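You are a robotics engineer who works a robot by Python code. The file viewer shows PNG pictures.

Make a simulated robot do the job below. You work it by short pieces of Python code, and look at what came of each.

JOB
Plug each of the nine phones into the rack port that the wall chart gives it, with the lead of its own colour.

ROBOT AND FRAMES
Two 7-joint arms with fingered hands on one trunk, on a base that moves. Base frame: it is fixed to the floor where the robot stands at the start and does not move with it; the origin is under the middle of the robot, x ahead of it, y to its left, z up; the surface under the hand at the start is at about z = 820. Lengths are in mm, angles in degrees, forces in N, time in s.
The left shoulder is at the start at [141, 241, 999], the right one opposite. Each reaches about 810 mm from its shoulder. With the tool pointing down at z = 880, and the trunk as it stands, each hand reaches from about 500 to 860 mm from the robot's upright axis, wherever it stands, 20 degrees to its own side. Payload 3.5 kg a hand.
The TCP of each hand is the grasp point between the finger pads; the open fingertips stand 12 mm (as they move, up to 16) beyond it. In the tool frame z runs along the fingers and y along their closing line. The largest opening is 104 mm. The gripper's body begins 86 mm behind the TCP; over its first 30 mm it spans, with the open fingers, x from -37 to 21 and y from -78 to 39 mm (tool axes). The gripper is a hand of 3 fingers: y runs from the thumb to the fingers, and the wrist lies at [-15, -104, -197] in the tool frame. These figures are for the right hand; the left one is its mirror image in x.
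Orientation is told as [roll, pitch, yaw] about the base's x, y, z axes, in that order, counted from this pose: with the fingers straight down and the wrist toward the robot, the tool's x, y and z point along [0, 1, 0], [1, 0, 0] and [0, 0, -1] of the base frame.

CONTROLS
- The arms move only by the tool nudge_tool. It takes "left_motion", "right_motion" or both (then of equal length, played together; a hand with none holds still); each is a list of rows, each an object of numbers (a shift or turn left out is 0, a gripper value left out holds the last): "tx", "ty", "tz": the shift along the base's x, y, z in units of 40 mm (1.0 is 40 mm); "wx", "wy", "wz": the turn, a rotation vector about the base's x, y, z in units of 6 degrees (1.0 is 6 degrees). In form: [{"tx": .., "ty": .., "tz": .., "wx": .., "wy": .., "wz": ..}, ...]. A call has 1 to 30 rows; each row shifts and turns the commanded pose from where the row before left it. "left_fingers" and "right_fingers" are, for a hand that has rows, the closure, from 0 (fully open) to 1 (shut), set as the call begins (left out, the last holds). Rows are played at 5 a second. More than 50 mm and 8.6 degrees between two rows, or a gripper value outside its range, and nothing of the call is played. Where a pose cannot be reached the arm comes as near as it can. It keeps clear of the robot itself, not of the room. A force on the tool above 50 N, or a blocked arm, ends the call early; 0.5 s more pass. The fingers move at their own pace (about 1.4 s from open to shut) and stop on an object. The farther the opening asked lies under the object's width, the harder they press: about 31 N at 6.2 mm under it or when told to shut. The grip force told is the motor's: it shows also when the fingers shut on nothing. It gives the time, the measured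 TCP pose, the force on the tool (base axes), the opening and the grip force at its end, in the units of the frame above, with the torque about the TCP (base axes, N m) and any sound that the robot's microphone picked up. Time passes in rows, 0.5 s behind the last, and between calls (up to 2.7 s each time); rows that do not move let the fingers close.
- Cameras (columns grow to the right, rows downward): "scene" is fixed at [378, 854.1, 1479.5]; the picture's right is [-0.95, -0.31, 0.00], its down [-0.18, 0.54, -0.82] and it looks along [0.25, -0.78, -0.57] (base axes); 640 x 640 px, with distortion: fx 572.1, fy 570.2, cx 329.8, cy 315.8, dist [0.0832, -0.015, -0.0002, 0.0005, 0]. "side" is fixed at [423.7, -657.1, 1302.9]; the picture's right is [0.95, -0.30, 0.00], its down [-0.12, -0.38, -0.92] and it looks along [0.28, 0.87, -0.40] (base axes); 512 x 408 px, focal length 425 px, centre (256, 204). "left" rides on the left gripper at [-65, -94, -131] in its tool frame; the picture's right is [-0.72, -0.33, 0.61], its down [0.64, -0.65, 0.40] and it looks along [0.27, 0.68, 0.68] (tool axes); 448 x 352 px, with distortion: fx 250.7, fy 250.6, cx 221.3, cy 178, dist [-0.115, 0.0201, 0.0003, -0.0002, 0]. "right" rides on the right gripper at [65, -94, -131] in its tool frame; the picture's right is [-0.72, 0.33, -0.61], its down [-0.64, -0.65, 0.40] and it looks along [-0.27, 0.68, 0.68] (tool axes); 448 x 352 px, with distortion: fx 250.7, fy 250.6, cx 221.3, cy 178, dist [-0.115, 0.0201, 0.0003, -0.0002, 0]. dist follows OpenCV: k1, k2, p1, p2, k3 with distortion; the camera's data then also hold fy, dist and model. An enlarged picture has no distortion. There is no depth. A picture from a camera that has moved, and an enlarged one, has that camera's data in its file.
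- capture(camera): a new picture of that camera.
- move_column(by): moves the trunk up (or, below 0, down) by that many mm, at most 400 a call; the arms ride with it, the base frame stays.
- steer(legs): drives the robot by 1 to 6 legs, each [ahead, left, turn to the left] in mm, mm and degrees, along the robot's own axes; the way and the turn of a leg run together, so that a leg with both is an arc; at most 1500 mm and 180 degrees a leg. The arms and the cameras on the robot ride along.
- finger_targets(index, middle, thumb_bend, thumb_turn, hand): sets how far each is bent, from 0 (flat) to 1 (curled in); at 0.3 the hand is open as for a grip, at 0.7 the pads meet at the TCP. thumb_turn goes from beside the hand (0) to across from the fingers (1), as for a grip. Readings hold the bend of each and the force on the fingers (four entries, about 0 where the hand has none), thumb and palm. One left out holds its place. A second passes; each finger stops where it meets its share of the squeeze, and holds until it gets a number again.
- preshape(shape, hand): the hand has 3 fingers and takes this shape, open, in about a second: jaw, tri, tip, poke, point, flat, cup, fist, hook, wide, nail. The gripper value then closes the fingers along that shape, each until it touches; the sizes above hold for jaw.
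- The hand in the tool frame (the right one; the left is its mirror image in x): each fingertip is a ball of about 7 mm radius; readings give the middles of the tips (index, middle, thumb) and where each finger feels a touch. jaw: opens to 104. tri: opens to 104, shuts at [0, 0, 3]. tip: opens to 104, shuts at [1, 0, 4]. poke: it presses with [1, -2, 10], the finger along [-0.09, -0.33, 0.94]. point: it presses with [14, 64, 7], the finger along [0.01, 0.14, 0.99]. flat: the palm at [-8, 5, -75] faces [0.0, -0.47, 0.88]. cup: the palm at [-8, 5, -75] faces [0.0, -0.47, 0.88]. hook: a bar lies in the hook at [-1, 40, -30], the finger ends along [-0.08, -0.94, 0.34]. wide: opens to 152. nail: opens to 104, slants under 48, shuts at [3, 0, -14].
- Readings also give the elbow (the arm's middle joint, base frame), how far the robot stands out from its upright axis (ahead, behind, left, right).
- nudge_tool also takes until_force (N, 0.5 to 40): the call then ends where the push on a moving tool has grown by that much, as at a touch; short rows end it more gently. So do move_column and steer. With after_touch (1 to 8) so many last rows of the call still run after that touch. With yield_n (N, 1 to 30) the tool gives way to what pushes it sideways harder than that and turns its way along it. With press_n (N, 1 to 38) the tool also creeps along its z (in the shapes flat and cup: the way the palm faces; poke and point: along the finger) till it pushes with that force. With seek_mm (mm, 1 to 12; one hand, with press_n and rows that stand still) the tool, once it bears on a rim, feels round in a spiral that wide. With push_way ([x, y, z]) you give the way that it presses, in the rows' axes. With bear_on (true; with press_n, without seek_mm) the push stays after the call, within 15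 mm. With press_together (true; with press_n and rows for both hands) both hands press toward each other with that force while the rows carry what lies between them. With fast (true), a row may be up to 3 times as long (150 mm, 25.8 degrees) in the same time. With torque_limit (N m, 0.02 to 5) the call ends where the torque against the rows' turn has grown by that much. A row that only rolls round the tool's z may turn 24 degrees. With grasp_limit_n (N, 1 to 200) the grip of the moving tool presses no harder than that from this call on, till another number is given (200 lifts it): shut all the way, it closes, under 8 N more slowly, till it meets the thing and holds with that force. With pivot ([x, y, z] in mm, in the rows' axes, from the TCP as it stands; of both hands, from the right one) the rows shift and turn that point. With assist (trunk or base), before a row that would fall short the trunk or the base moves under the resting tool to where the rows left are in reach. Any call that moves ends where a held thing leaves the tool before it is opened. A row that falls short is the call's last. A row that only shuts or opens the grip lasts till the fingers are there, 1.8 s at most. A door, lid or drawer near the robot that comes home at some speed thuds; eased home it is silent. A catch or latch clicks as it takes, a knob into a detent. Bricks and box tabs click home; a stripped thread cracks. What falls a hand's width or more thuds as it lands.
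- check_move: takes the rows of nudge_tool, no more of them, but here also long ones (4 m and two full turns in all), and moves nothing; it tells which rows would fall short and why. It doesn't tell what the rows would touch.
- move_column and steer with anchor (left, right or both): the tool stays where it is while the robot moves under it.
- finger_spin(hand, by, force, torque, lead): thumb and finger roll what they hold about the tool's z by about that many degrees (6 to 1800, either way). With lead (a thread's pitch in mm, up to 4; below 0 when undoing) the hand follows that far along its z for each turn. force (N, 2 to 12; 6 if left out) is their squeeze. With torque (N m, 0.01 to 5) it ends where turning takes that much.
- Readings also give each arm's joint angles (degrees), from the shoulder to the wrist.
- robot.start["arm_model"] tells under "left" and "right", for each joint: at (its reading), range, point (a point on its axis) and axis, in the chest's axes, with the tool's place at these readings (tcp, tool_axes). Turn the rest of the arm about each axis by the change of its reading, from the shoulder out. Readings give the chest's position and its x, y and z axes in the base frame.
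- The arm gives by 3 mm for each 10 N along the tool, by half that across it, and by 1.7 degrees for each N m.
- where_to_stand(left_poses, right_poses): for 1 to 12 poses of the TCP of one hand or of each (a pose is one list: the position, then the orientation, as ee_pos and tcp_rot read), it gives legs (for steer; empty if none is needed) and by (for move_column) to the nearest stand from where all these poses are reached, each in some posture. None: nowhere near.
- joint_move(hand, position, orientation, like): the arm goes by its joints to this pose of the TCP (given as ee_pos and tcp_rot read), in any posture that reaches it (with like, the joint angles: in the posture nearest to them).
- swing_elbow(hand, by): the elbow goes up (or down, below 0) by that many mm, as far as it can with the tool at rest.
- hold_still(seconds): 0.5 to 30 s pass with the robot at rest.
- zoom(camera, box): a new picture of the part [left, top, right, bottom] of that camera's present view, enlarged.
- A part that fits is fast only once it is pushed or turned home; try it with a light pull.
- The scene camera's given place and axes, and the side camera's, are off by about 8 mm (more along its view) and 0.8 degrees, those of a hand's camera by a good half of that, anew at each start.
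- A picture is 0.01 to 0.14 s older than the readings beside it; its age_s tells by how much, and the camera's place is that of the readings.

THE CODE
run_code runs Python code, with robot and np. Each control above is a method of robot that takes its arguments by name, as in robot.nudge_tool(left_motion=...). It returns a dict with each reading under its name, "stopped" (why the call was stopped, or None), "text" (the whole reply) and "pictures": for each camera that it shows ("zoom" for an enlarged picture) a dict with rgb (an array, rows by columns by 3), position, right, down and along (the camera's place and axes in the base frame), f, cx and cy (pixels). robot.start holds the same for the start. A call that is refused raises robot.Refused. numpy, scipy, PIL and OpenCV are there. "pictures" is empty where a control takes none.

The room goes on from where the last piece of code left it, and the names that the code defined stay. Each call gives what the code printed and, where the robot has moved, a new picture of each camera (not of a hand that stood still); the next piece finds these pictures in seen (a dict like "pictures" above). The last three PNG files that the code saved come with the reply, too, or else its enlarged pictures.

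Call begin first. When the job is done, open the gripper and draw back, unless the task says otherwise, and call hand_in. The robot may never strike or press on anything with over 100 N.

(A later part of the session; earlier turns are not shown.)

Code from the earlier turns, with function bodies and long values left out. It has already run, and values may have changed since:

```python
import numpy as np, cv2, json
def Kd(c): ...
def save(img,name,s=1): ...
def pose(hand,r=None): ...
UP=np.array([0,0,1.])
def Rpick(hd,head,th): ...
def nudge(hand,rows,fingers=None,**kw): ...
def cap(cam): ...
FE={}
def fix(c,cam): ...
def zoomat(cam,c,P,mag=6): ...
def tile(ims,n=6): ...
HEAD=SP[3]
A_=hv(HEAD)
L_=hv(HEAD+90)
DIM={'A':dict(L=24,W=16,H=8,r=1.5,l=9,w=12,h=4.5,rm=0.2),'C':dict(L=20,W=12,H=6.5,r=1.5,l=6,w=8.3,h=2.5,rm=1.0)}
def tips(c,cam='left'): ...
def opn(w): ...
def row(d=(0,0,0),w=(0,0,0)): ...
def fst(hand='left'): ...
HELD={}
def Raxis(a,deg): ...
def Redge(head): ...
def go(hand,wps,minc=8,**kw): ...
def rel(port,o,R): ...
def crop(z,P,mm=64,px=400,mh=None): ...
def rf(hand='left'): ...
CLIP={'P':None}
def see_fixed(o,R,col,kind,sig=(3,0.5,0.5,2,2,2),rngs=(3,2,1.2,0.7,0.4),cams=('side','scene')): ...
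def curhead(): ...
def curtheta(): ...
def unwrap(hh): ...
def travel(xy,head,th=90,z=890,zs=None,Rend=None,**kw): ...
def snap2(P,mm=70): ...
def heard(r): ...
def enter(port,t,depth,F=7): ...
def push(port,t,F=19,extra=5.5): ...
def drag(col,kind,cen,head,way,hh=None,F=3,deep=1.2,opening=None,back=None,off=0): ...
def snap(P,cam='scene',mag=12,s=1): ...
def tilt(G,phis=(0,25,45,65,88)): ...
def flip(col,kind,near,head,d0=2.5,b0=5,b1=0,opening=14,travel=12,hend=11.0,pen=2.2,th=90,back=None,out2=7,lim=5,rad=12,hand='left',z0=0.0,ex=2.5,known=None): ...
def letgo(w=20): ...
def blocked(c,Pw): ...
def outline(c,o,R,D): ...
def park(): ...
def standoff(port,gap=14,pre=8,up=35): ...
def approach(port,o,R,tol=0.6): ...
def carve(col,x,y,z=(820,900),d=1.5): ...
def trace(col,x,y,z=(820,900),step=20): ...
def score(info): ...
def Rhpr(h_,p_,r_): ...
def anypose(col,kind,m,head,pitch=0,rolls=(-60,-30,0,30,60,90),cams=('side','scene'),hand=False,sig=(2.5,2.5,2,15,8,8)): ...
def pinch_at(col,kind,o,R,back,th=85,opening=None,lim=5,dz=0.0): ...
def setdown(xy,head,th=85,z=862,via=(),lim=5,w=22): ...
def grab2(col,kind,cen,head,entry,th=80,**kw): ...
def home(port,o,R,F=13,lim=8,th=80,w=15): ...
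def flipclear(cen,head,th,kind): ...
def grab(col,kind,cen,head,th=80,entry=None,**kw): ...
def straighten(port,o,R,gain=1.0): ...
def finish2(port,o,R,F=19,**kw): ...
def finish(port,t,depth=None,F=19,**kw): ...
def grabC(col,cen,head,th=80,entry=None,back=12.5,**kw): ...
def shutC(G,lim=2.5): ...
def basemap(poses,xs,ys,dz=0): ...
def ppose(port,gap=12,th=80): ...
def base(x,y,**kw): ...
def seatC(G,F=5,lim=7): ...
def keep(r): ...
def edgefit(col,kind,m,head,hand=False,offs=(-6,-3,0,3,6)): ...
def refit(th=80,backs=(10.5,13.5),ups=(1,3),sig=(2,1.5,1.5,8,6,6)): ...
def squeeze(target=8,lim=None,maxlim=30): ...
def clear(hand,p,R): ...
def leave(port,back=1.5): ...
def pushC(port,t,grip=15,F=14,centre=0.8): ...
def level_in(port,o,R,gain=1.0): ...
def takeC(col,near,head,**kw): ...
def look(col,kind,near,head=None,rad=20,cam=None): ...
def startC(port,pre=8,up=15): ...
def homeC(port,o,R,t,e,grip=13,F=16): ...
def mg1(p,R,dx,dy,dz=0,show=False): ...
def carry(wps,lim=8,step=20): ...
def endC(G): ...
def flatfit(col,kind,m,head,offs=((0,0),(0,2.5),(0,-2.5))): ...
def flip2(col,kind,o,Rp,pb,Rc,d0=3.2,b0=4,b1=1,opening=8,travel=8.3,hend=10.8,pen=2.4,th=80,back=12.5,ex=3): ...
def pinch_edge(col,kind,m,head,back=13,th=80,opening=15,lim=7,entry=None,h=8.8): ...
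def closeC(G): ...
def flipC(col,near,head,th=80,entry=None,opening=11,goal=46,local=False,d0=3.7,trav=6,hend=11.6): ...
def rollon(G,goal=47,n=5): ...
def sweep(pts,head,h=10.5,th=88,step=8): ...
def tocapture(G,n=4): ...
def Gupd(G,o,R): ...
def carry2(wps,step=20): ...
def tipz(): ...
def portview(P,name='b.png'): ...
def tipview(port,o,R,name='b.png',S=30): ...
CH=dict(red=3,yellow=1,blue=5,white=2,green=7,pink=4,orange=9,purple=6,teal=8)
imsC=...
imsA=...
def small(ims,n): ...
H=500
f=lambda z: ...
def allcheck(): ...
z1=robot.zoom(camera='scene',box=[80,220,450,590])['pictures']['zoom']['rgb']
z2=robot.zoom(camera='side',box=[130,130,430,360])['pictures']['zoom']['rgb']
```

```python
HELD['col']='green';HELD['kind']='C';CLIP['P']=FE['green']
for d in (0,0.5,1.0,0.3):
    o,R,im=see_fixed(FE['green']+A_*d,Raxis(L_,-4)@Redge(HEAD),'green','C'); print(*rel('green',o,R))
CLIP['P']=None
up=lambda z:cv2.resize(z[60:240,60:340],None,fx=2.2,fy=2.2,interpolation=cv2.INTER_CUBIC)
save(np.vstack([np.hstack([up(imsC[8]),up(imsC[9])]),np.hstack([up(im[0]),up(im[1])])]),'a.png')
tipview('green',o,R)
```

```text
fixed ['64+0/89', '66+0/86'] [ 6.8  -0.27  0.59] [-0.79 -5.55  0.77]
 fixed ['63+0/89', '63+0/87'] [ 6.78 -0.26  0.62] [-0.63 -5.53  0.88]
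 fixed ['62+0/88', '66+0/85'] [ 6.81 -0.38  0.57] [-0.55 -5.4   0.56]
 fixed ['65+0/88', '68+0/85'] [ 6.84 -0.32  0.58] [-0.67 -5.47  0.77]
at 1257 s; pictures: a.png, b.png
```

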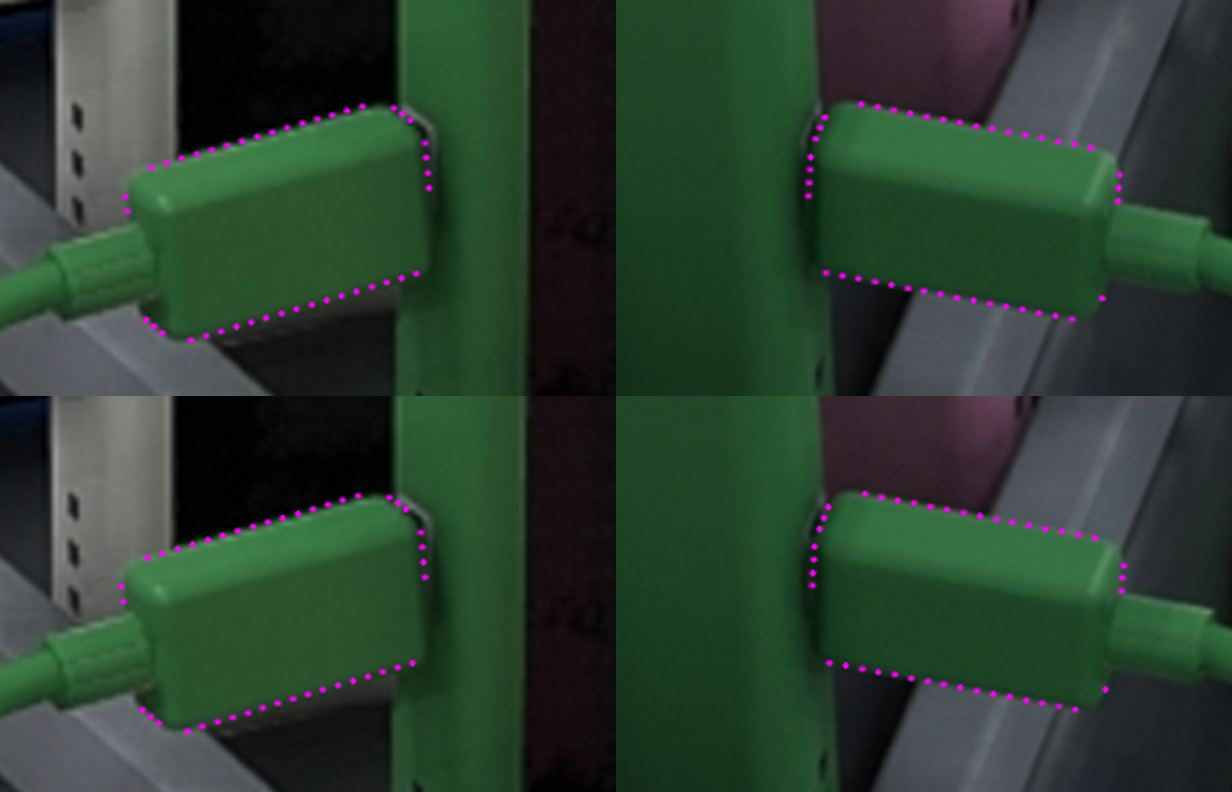

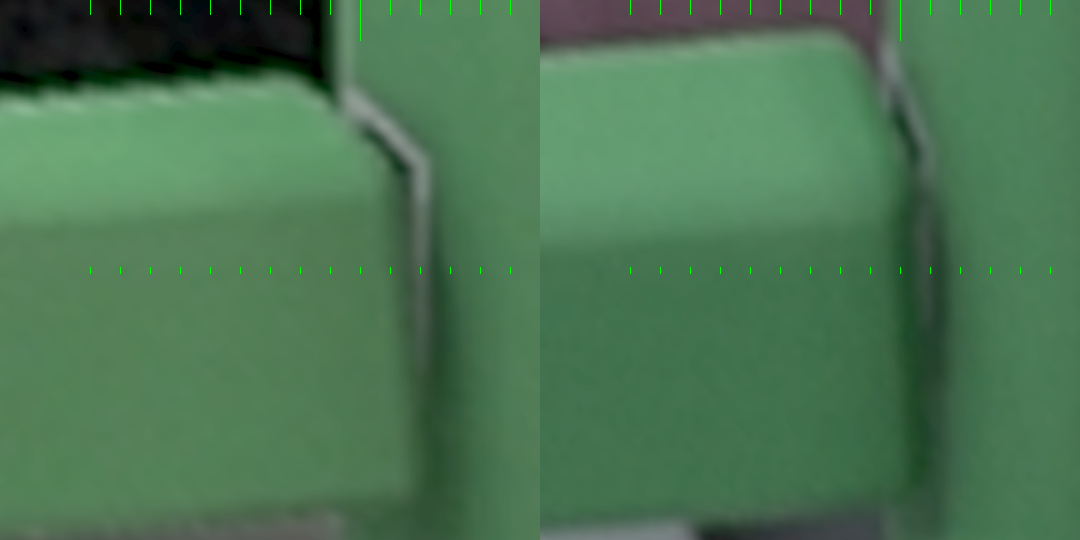

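```python
Rg=Rpick('left',HEAD,80); tail=FE['green']-A_*27-UP*1.5; pg=tail-Rg@np.array([0,-0.8,3.7]); print(FE['green'],pg)
poses=[(pg,Rg),(pg+A_*6,Rg),(pg+UP*50-A_*20,Rg),(pg+UP*100-A_*60,Rg)]
basemap(poses,(18,40),(-92,-150,-200))
print(clear('left',pg,Rg),clear('left',pg+A_*6,Rg))
```

```text
[694.36 156.68 929.61] [666.88 153.55 931.76]
y  -92 x18:  14  14  11   9 | x40:  14  14  11   9
y -150 x18:  16  16  13   9 | x40:  15  15  12   8
y -200 x18:  18  18  14   9 | x40:  16  17  12   8
(19.0, 'thumb', 'ph green') (13.2, 'thumb', 'ph green')
at 1257 s; pictures: none, as the robot has not moved
```

```python
HELD['col']='green';HELD['kind']='C'
go('left',[(pg+UP*110-A_*80,Rg),(pg+UP*55-A_*12,Rg)],step=30,dstep=8,fingers=opn(17)); fst()
p0=pose('left')[0]; d=pg+UP*4-p0
r=keep(robot.nudge_tool(left_motion=[row(d/8)]*8,until_force=3)); print(r['stopped']); fst()
CLIP['P']=FE['green']
o,R_,im=see_fixed(FE['green']+A_*0.3,Raxis(L_,-5)@Redge(HEAD),'green','C'); print(*rel('green',o,R_))
c=fix(cap('left'),'left'); v=fix(zoomat('left',c,tail,4),'left'); save(tile(im+[crop(v,tail)['rgb']],3),'a.png')
print([np.round([(x-FE['green'])@A_,(x-FE['green'])@L_,x[2]-FE['green'][2]],1) for x in tips(c)])
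```

```text
pos [654.8, 154.0, 986.8] F [0.8, 0.9, 0.0] w 17.1 G 0.0 ff [0.0, 0.1, 0.1, 0.1, 0.0, 0.0] tips [-0.4, 15.2, 3.7] [0.8, -15.6, 1.7]
None
  pos [668.4, 150.9, 936.6] F [0.2, -0.5, -0.8] w 17.8 G 0.0 ff [0.0, 0.1, 0.1, 0.0, 0.0, 0.0] tips [-0.4, 15.2, 3.7] [0.8, -15.6, 1.7]
 fixed ['19+0/93', '50+0/92'] [ 6.25 -0.62  0.12] [ 0.5  -4.88  1.61]
[array([-26.4,  13.1,   3.2]), array([-43.9,  -6.2,  51.6]), array([-27.9, -17.7,   4.9])]
at 1264 s; pictures: scene, left, side, a.png
```

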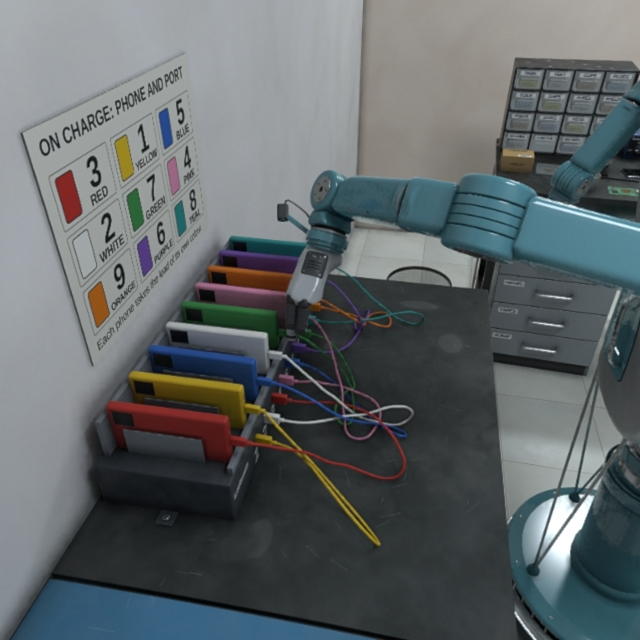

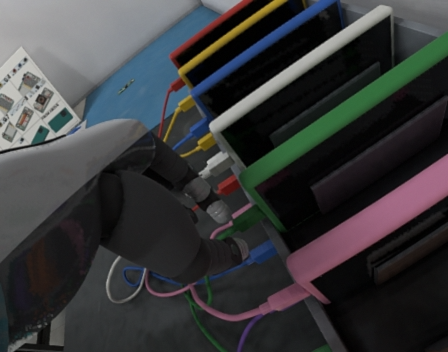

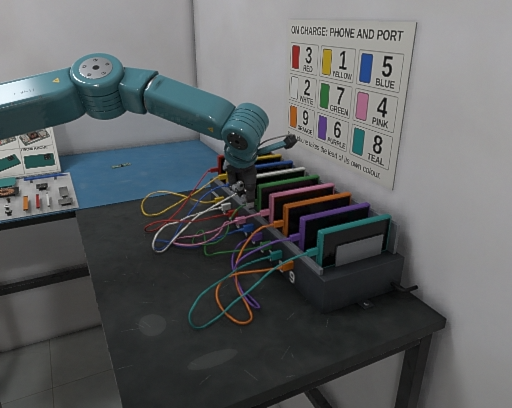

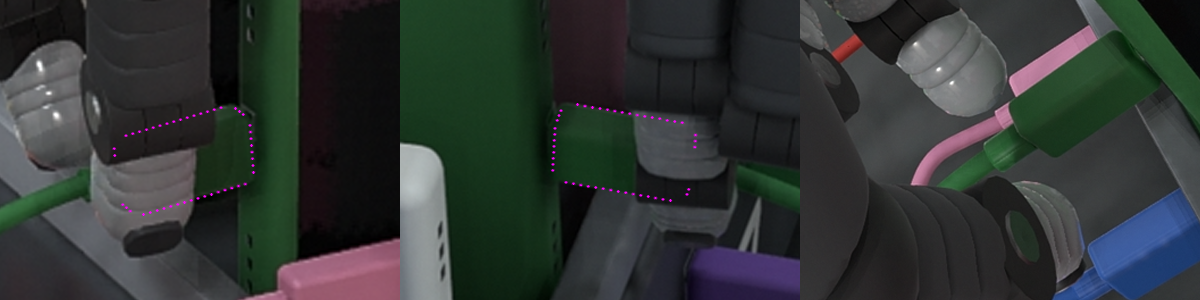

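```python
nudge('left',[row(-UP*2.6+L_*0.4),row(-UP*2.6+L_*0.3),{}],fingers=opn(13)); fst()
c=fix(cap('left'),'left'); print([np.round([(x-FE['green'])@A_,(x-FE['green'])@L_,x[2]-FE['green'][2]],1) for x in tips(c)])
nudge('left',[{}]*3,fingers=1,grasp_limit_n=8); fst(); f0=-rf()[0]
r=keep(robot.nudge_tool(left_motion=[row(A_*0.9+UP*0.35)]*6,until_force=max(4,11-f0))); print(rf(),r['stopped'],heard(r)); fst()
o,R_,im=see_fixed(FE['green']+A_*0.3,Raxis(L_,-2)@Redge(HEAD),'green','C'); print(*rel('green',o,R_)); save(tile(im,2),'a.png'); tipview('green',o,R_)
```

```text
STOPPED: stopped in row 3 (left hand): the held thing left the tool; the commanded pose is now the measured one
  pos [668.0, 153.8, 929.7] F [0.1, 0.5, -0.5] w 12.5 G 0.0 ff [0.0, 0.0, 0.0, 0.0, 0.0, 0.1] tips [-0.2, 15.1, 5.7] [0.8, -15.6, 1.7]
[array([-26.4,  12. ,  -4.1]), array([-44.5,  -7.3,  46.4]), array([-28. , -18.7,  -0.3])]
  pos [665.1, 151.7, 930.1] F [-3.7, -0.1, 0.9] w 0.1 G 8.0 ff [0.1, 0.0, 0.1, 0.0, 0.0, 0.1] tips [-1.5, 3.6, 4.2] [-0.6, -5.0, 3.1]
[-4.78  1.19  0.3 ] stopped in row 6 (left hand): the force on the tool changed by as much as was asked; the commanded pose now lies on the row's line, as far along as the tool got []
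  pos [666.8, 152.3, 931.7] F [-4.9, 0.5, 0.3] w 0.1 G 8.3 ff [7.0, 0.0, 0.0, 0.0, 0.0, 0.0] tips [-1.5, 3.6, 4.2] [-0.6, -5.0, 3.1]
 fixed ['43+0/78', '46+0/70'] [ 7.53 -0.6   0.34] [-0.53 -2.76  2.13]
at 1269 s; pictures: scene, left, side, a.png, b.png
```

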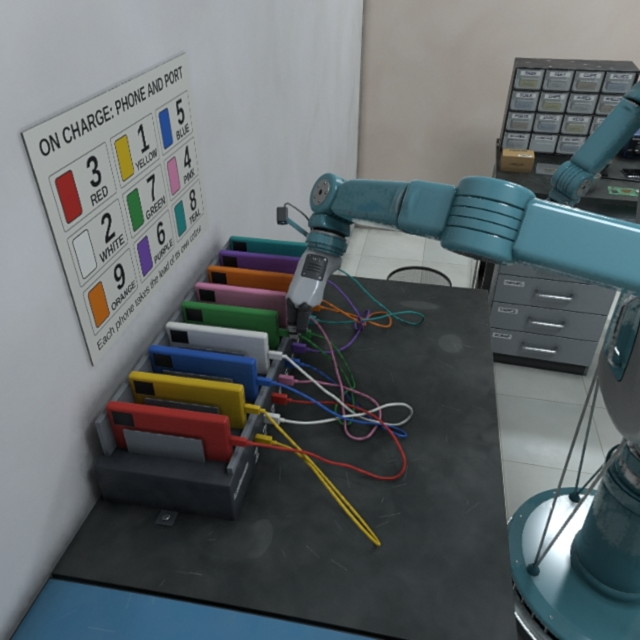

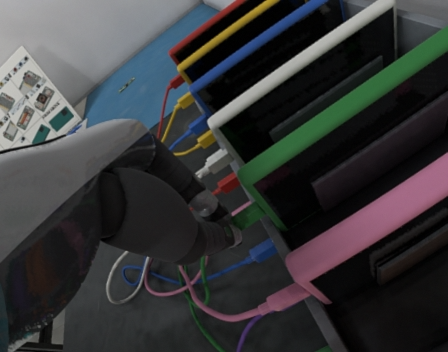

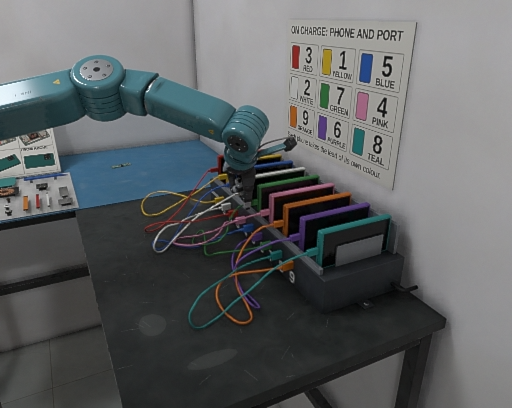

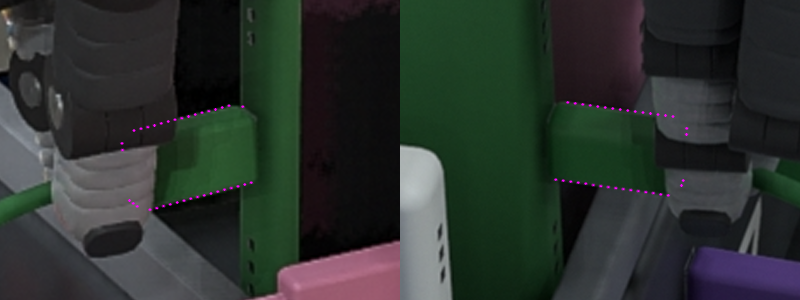

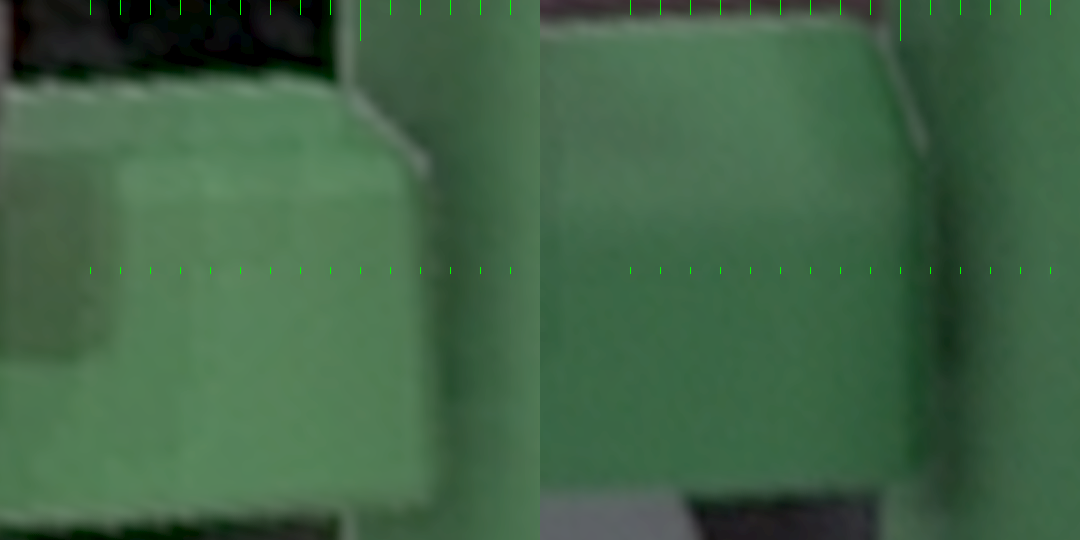

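```python
r=keep(robot.nudge_tool(left_motion=[row(A_*0.5+UP*0.35)]*4,until_force=5)); print(rf(),r['stopped'],heard(r)); fst()
o,R_,im=see_fixed(FE['green']+A_*0.3,Redge(HEAD),'green','C'); print(*rel('green',o,R_))
nudge('left',[row(-A_*2.5),{},{}],fingers=opn(17)); nudge('left',[{}]*2); fst()
r=nudge('left',[row(-A_*5+UP*10)]*2+[row(-A_*12+UP*20)]*3,until_force=4); fst()
o,R_,im2=see_fixed(FE['green']+A_*0.3,Raxis(L_,-3)@Redge(HEAD),'green','C'); print(*rel('green',o,R_)); save(tile(im+im2,4),'a.png'); tipview('green',o,R_); CLIP['P']=None
```

```text
[-7.96  0.84 -0.5 ] None []
  pos [667.2, 152.2, 932.1] F [-8.0, -0.3, -0.5] w 0.1 G 7.7 ff [9.6, 0.1, 0.1, 0.1, 0.0, 0.1] tips [-1.5, 3.6, 4.2] [-0.6, -5.0, 3.1]
 fixed ['37+0/72', '47+0/70'] [ 7.59 -0.57  0.32] [-0.16 -2.22  2.33]
  pos [667.5, 153.0, 931.6] F [0.1, 1.2, -0.8] w 20.1 G 0.0 ff [0.0, 0.0, 0.0, 0.0, 0.0, 0.1] tips [-0.3, 16.3, 3.8] [-0.3, -18.0, 2.8]
  pos [621.7, 145.5, 1011.2] F [-1.0, 0.1, 0.4] w 20.1 G 0.0 ff [0.1, 0.0, 0.0, 0.0, 0.1, 0.0] tips [-0.3, 16.3, 3.8] [-0.3, -18.0, 2.8]
 fixed ['43+0/72', '58+0/70'] [7.37 1.2  0.21] [-1.32 -0.52 -0.44]
at 1276 s; pictures: scene, left, side, a.png, b.png
```

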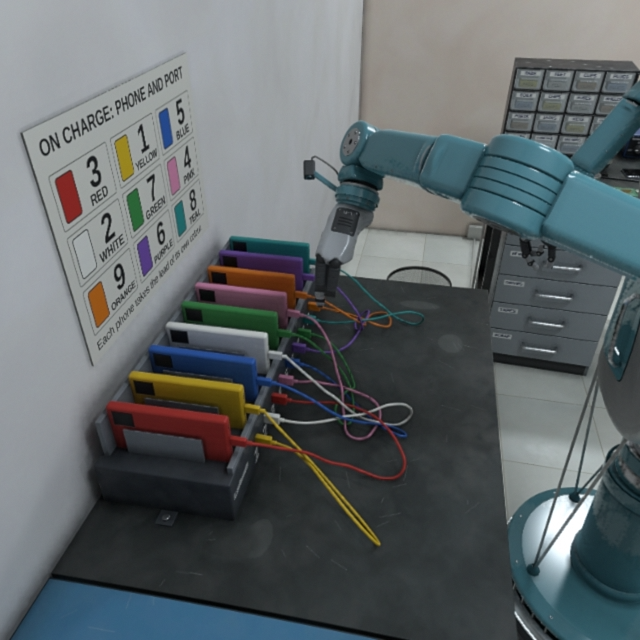

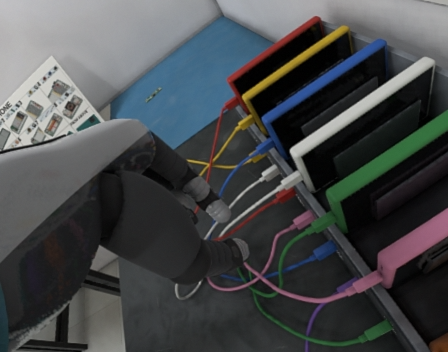

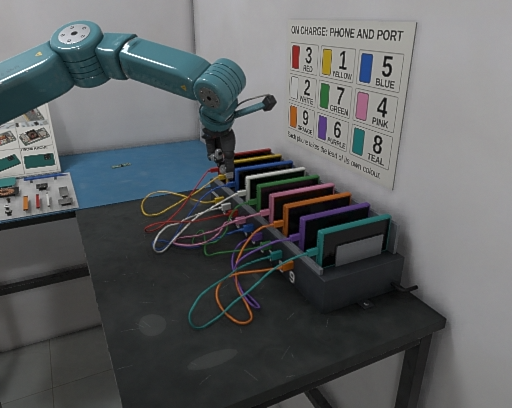

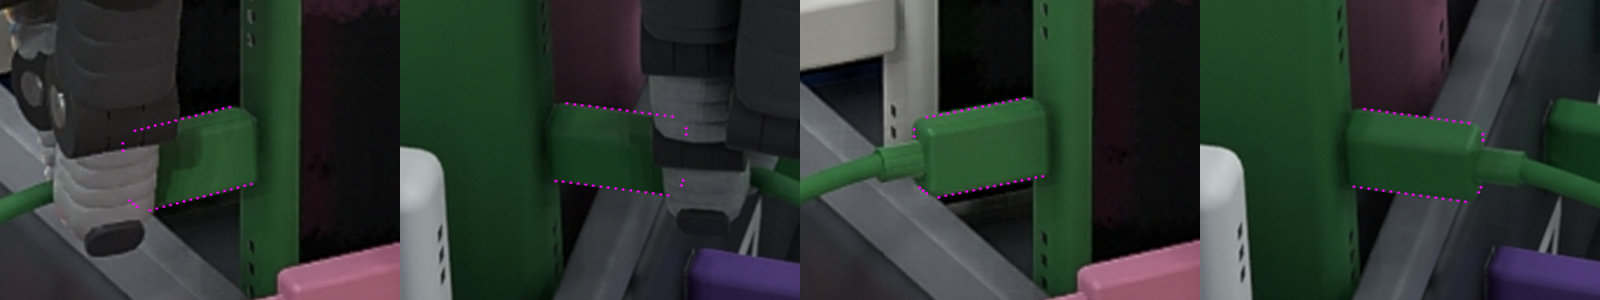

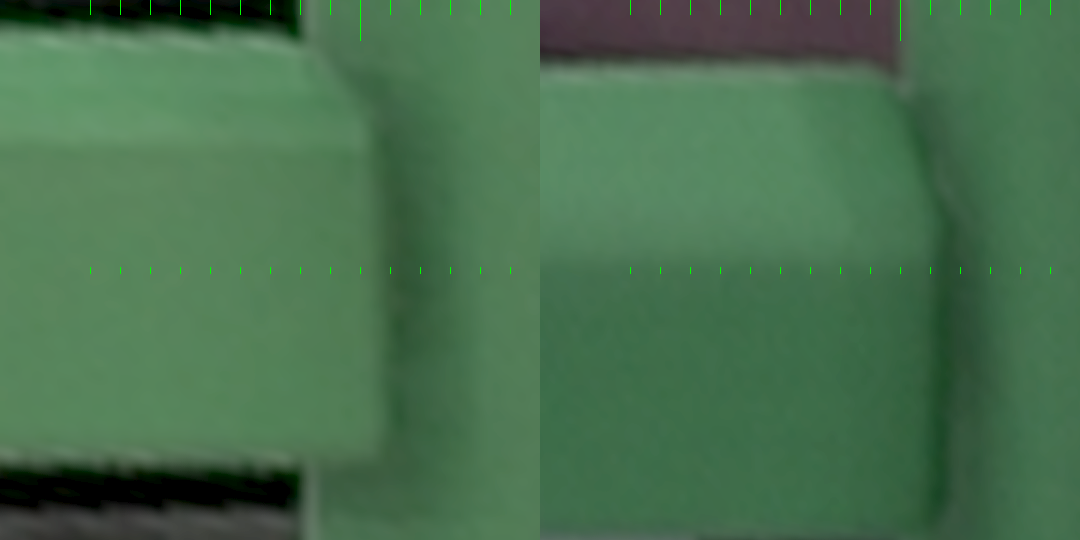

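```python
park(); nudge('left',[{}]*3,fingers=0,grasp_limit_n=200); fst()
keep(robot.hold_still(seconds=15))
allcheck()
z1=robot.zoom(camera='scene',box=[80,220,450,590])['pictures']['zoom']['rgb']; save(z1,'a.png')
z2=robot.zoom(camera='side',box=[130,130,430,360])['pictures']['zoom']['rgb']; save(z2,'b.png')
```

```text
pos [449.0, 89.2, 1131.3] F [0.6, -0.2, -0.1] w 90.6 G 0.1 ff [0.0, 0.0, 0.0, 0.0, 0.0, 0.0] tips [0.3, 57.9, 2.4] [0.6, -59.5, 0.8]
red C red depth 6.93 turn [ 1.1 -0.4 -1.8] | A 3 depth 9.98 turn [ 2.3 -0.2 -1.5]
yellow C yellow depth 7.18 turn [ 0.3 -0.8 -1.1] | A 1 depth 9.87 turn [ 0.5 -1.6 -2. ]
blue C blue depth 7.06 turn [-0.  -1.2 -1.3] | A 5 depth 10.25 turn [ 0.1 -0.  -0.3]
white C white depth 7.13 turn [ 0.5 -1.   0.3] | A 2 depth 10.04 turn [-0.3 -0.7  0.2]
green C green depth 7.32 turn [-1.6 -0.2 -0.8] | A 7 depth 9.84 turn [-1.3 -2.  -0.9]
pink C pink depth 6.81 turn [ 0.4 -2.  -4.2] | A 4 depth 10.28 turn [ 0.4 -0.1 -0.2]
orange C orange depth 6.90 turn [-0.7 -1.1 -4.9] | A 9 depth 10.24 turn [ 1.4 -0.4 -0.6]
purple C purple depth 7.18 turn [-1.2 -1.5  0.1] | A 6 depth 9.96 turn [ 0.8 -3.2  0.1]
teal C teal depth 6.93 turn [-5.  -2.  -0.3] | A 8 depth 10.17 turn [-0.4 -1.3 -1. ]
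at 1307 s; pictures: scene, left, side, a.png, b.png
```

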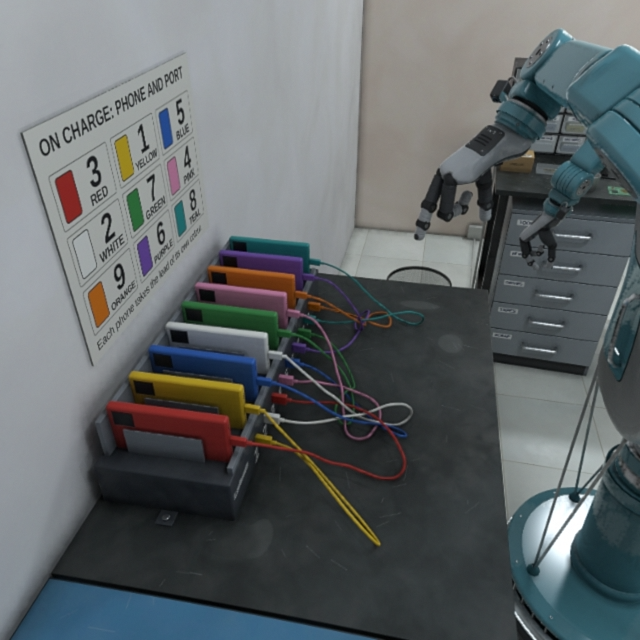

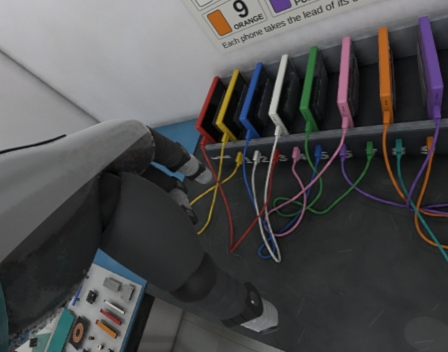

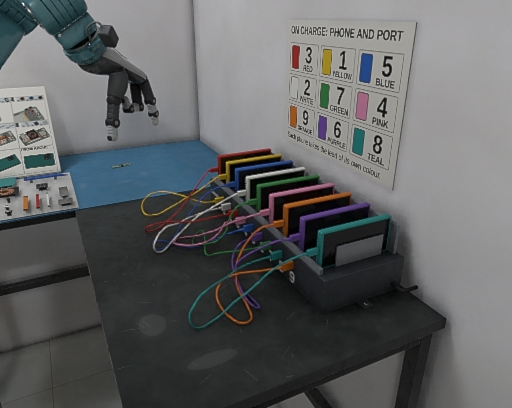

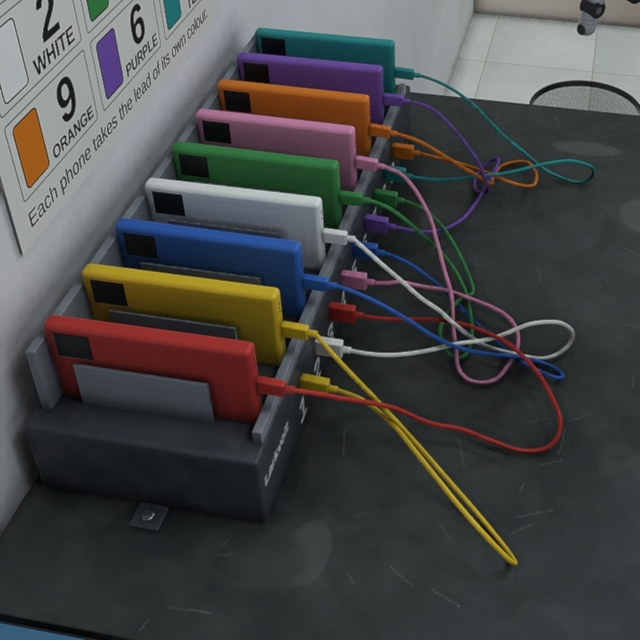

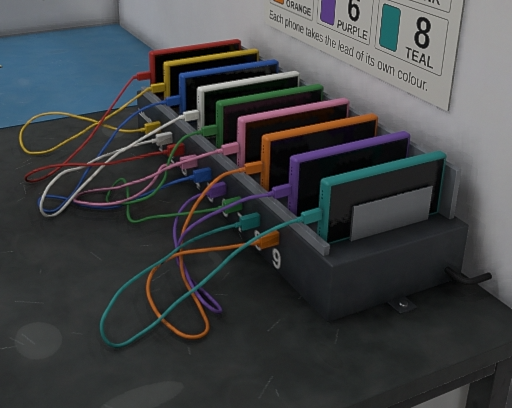

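Request:
hand_in()

```text
Handed in.
```

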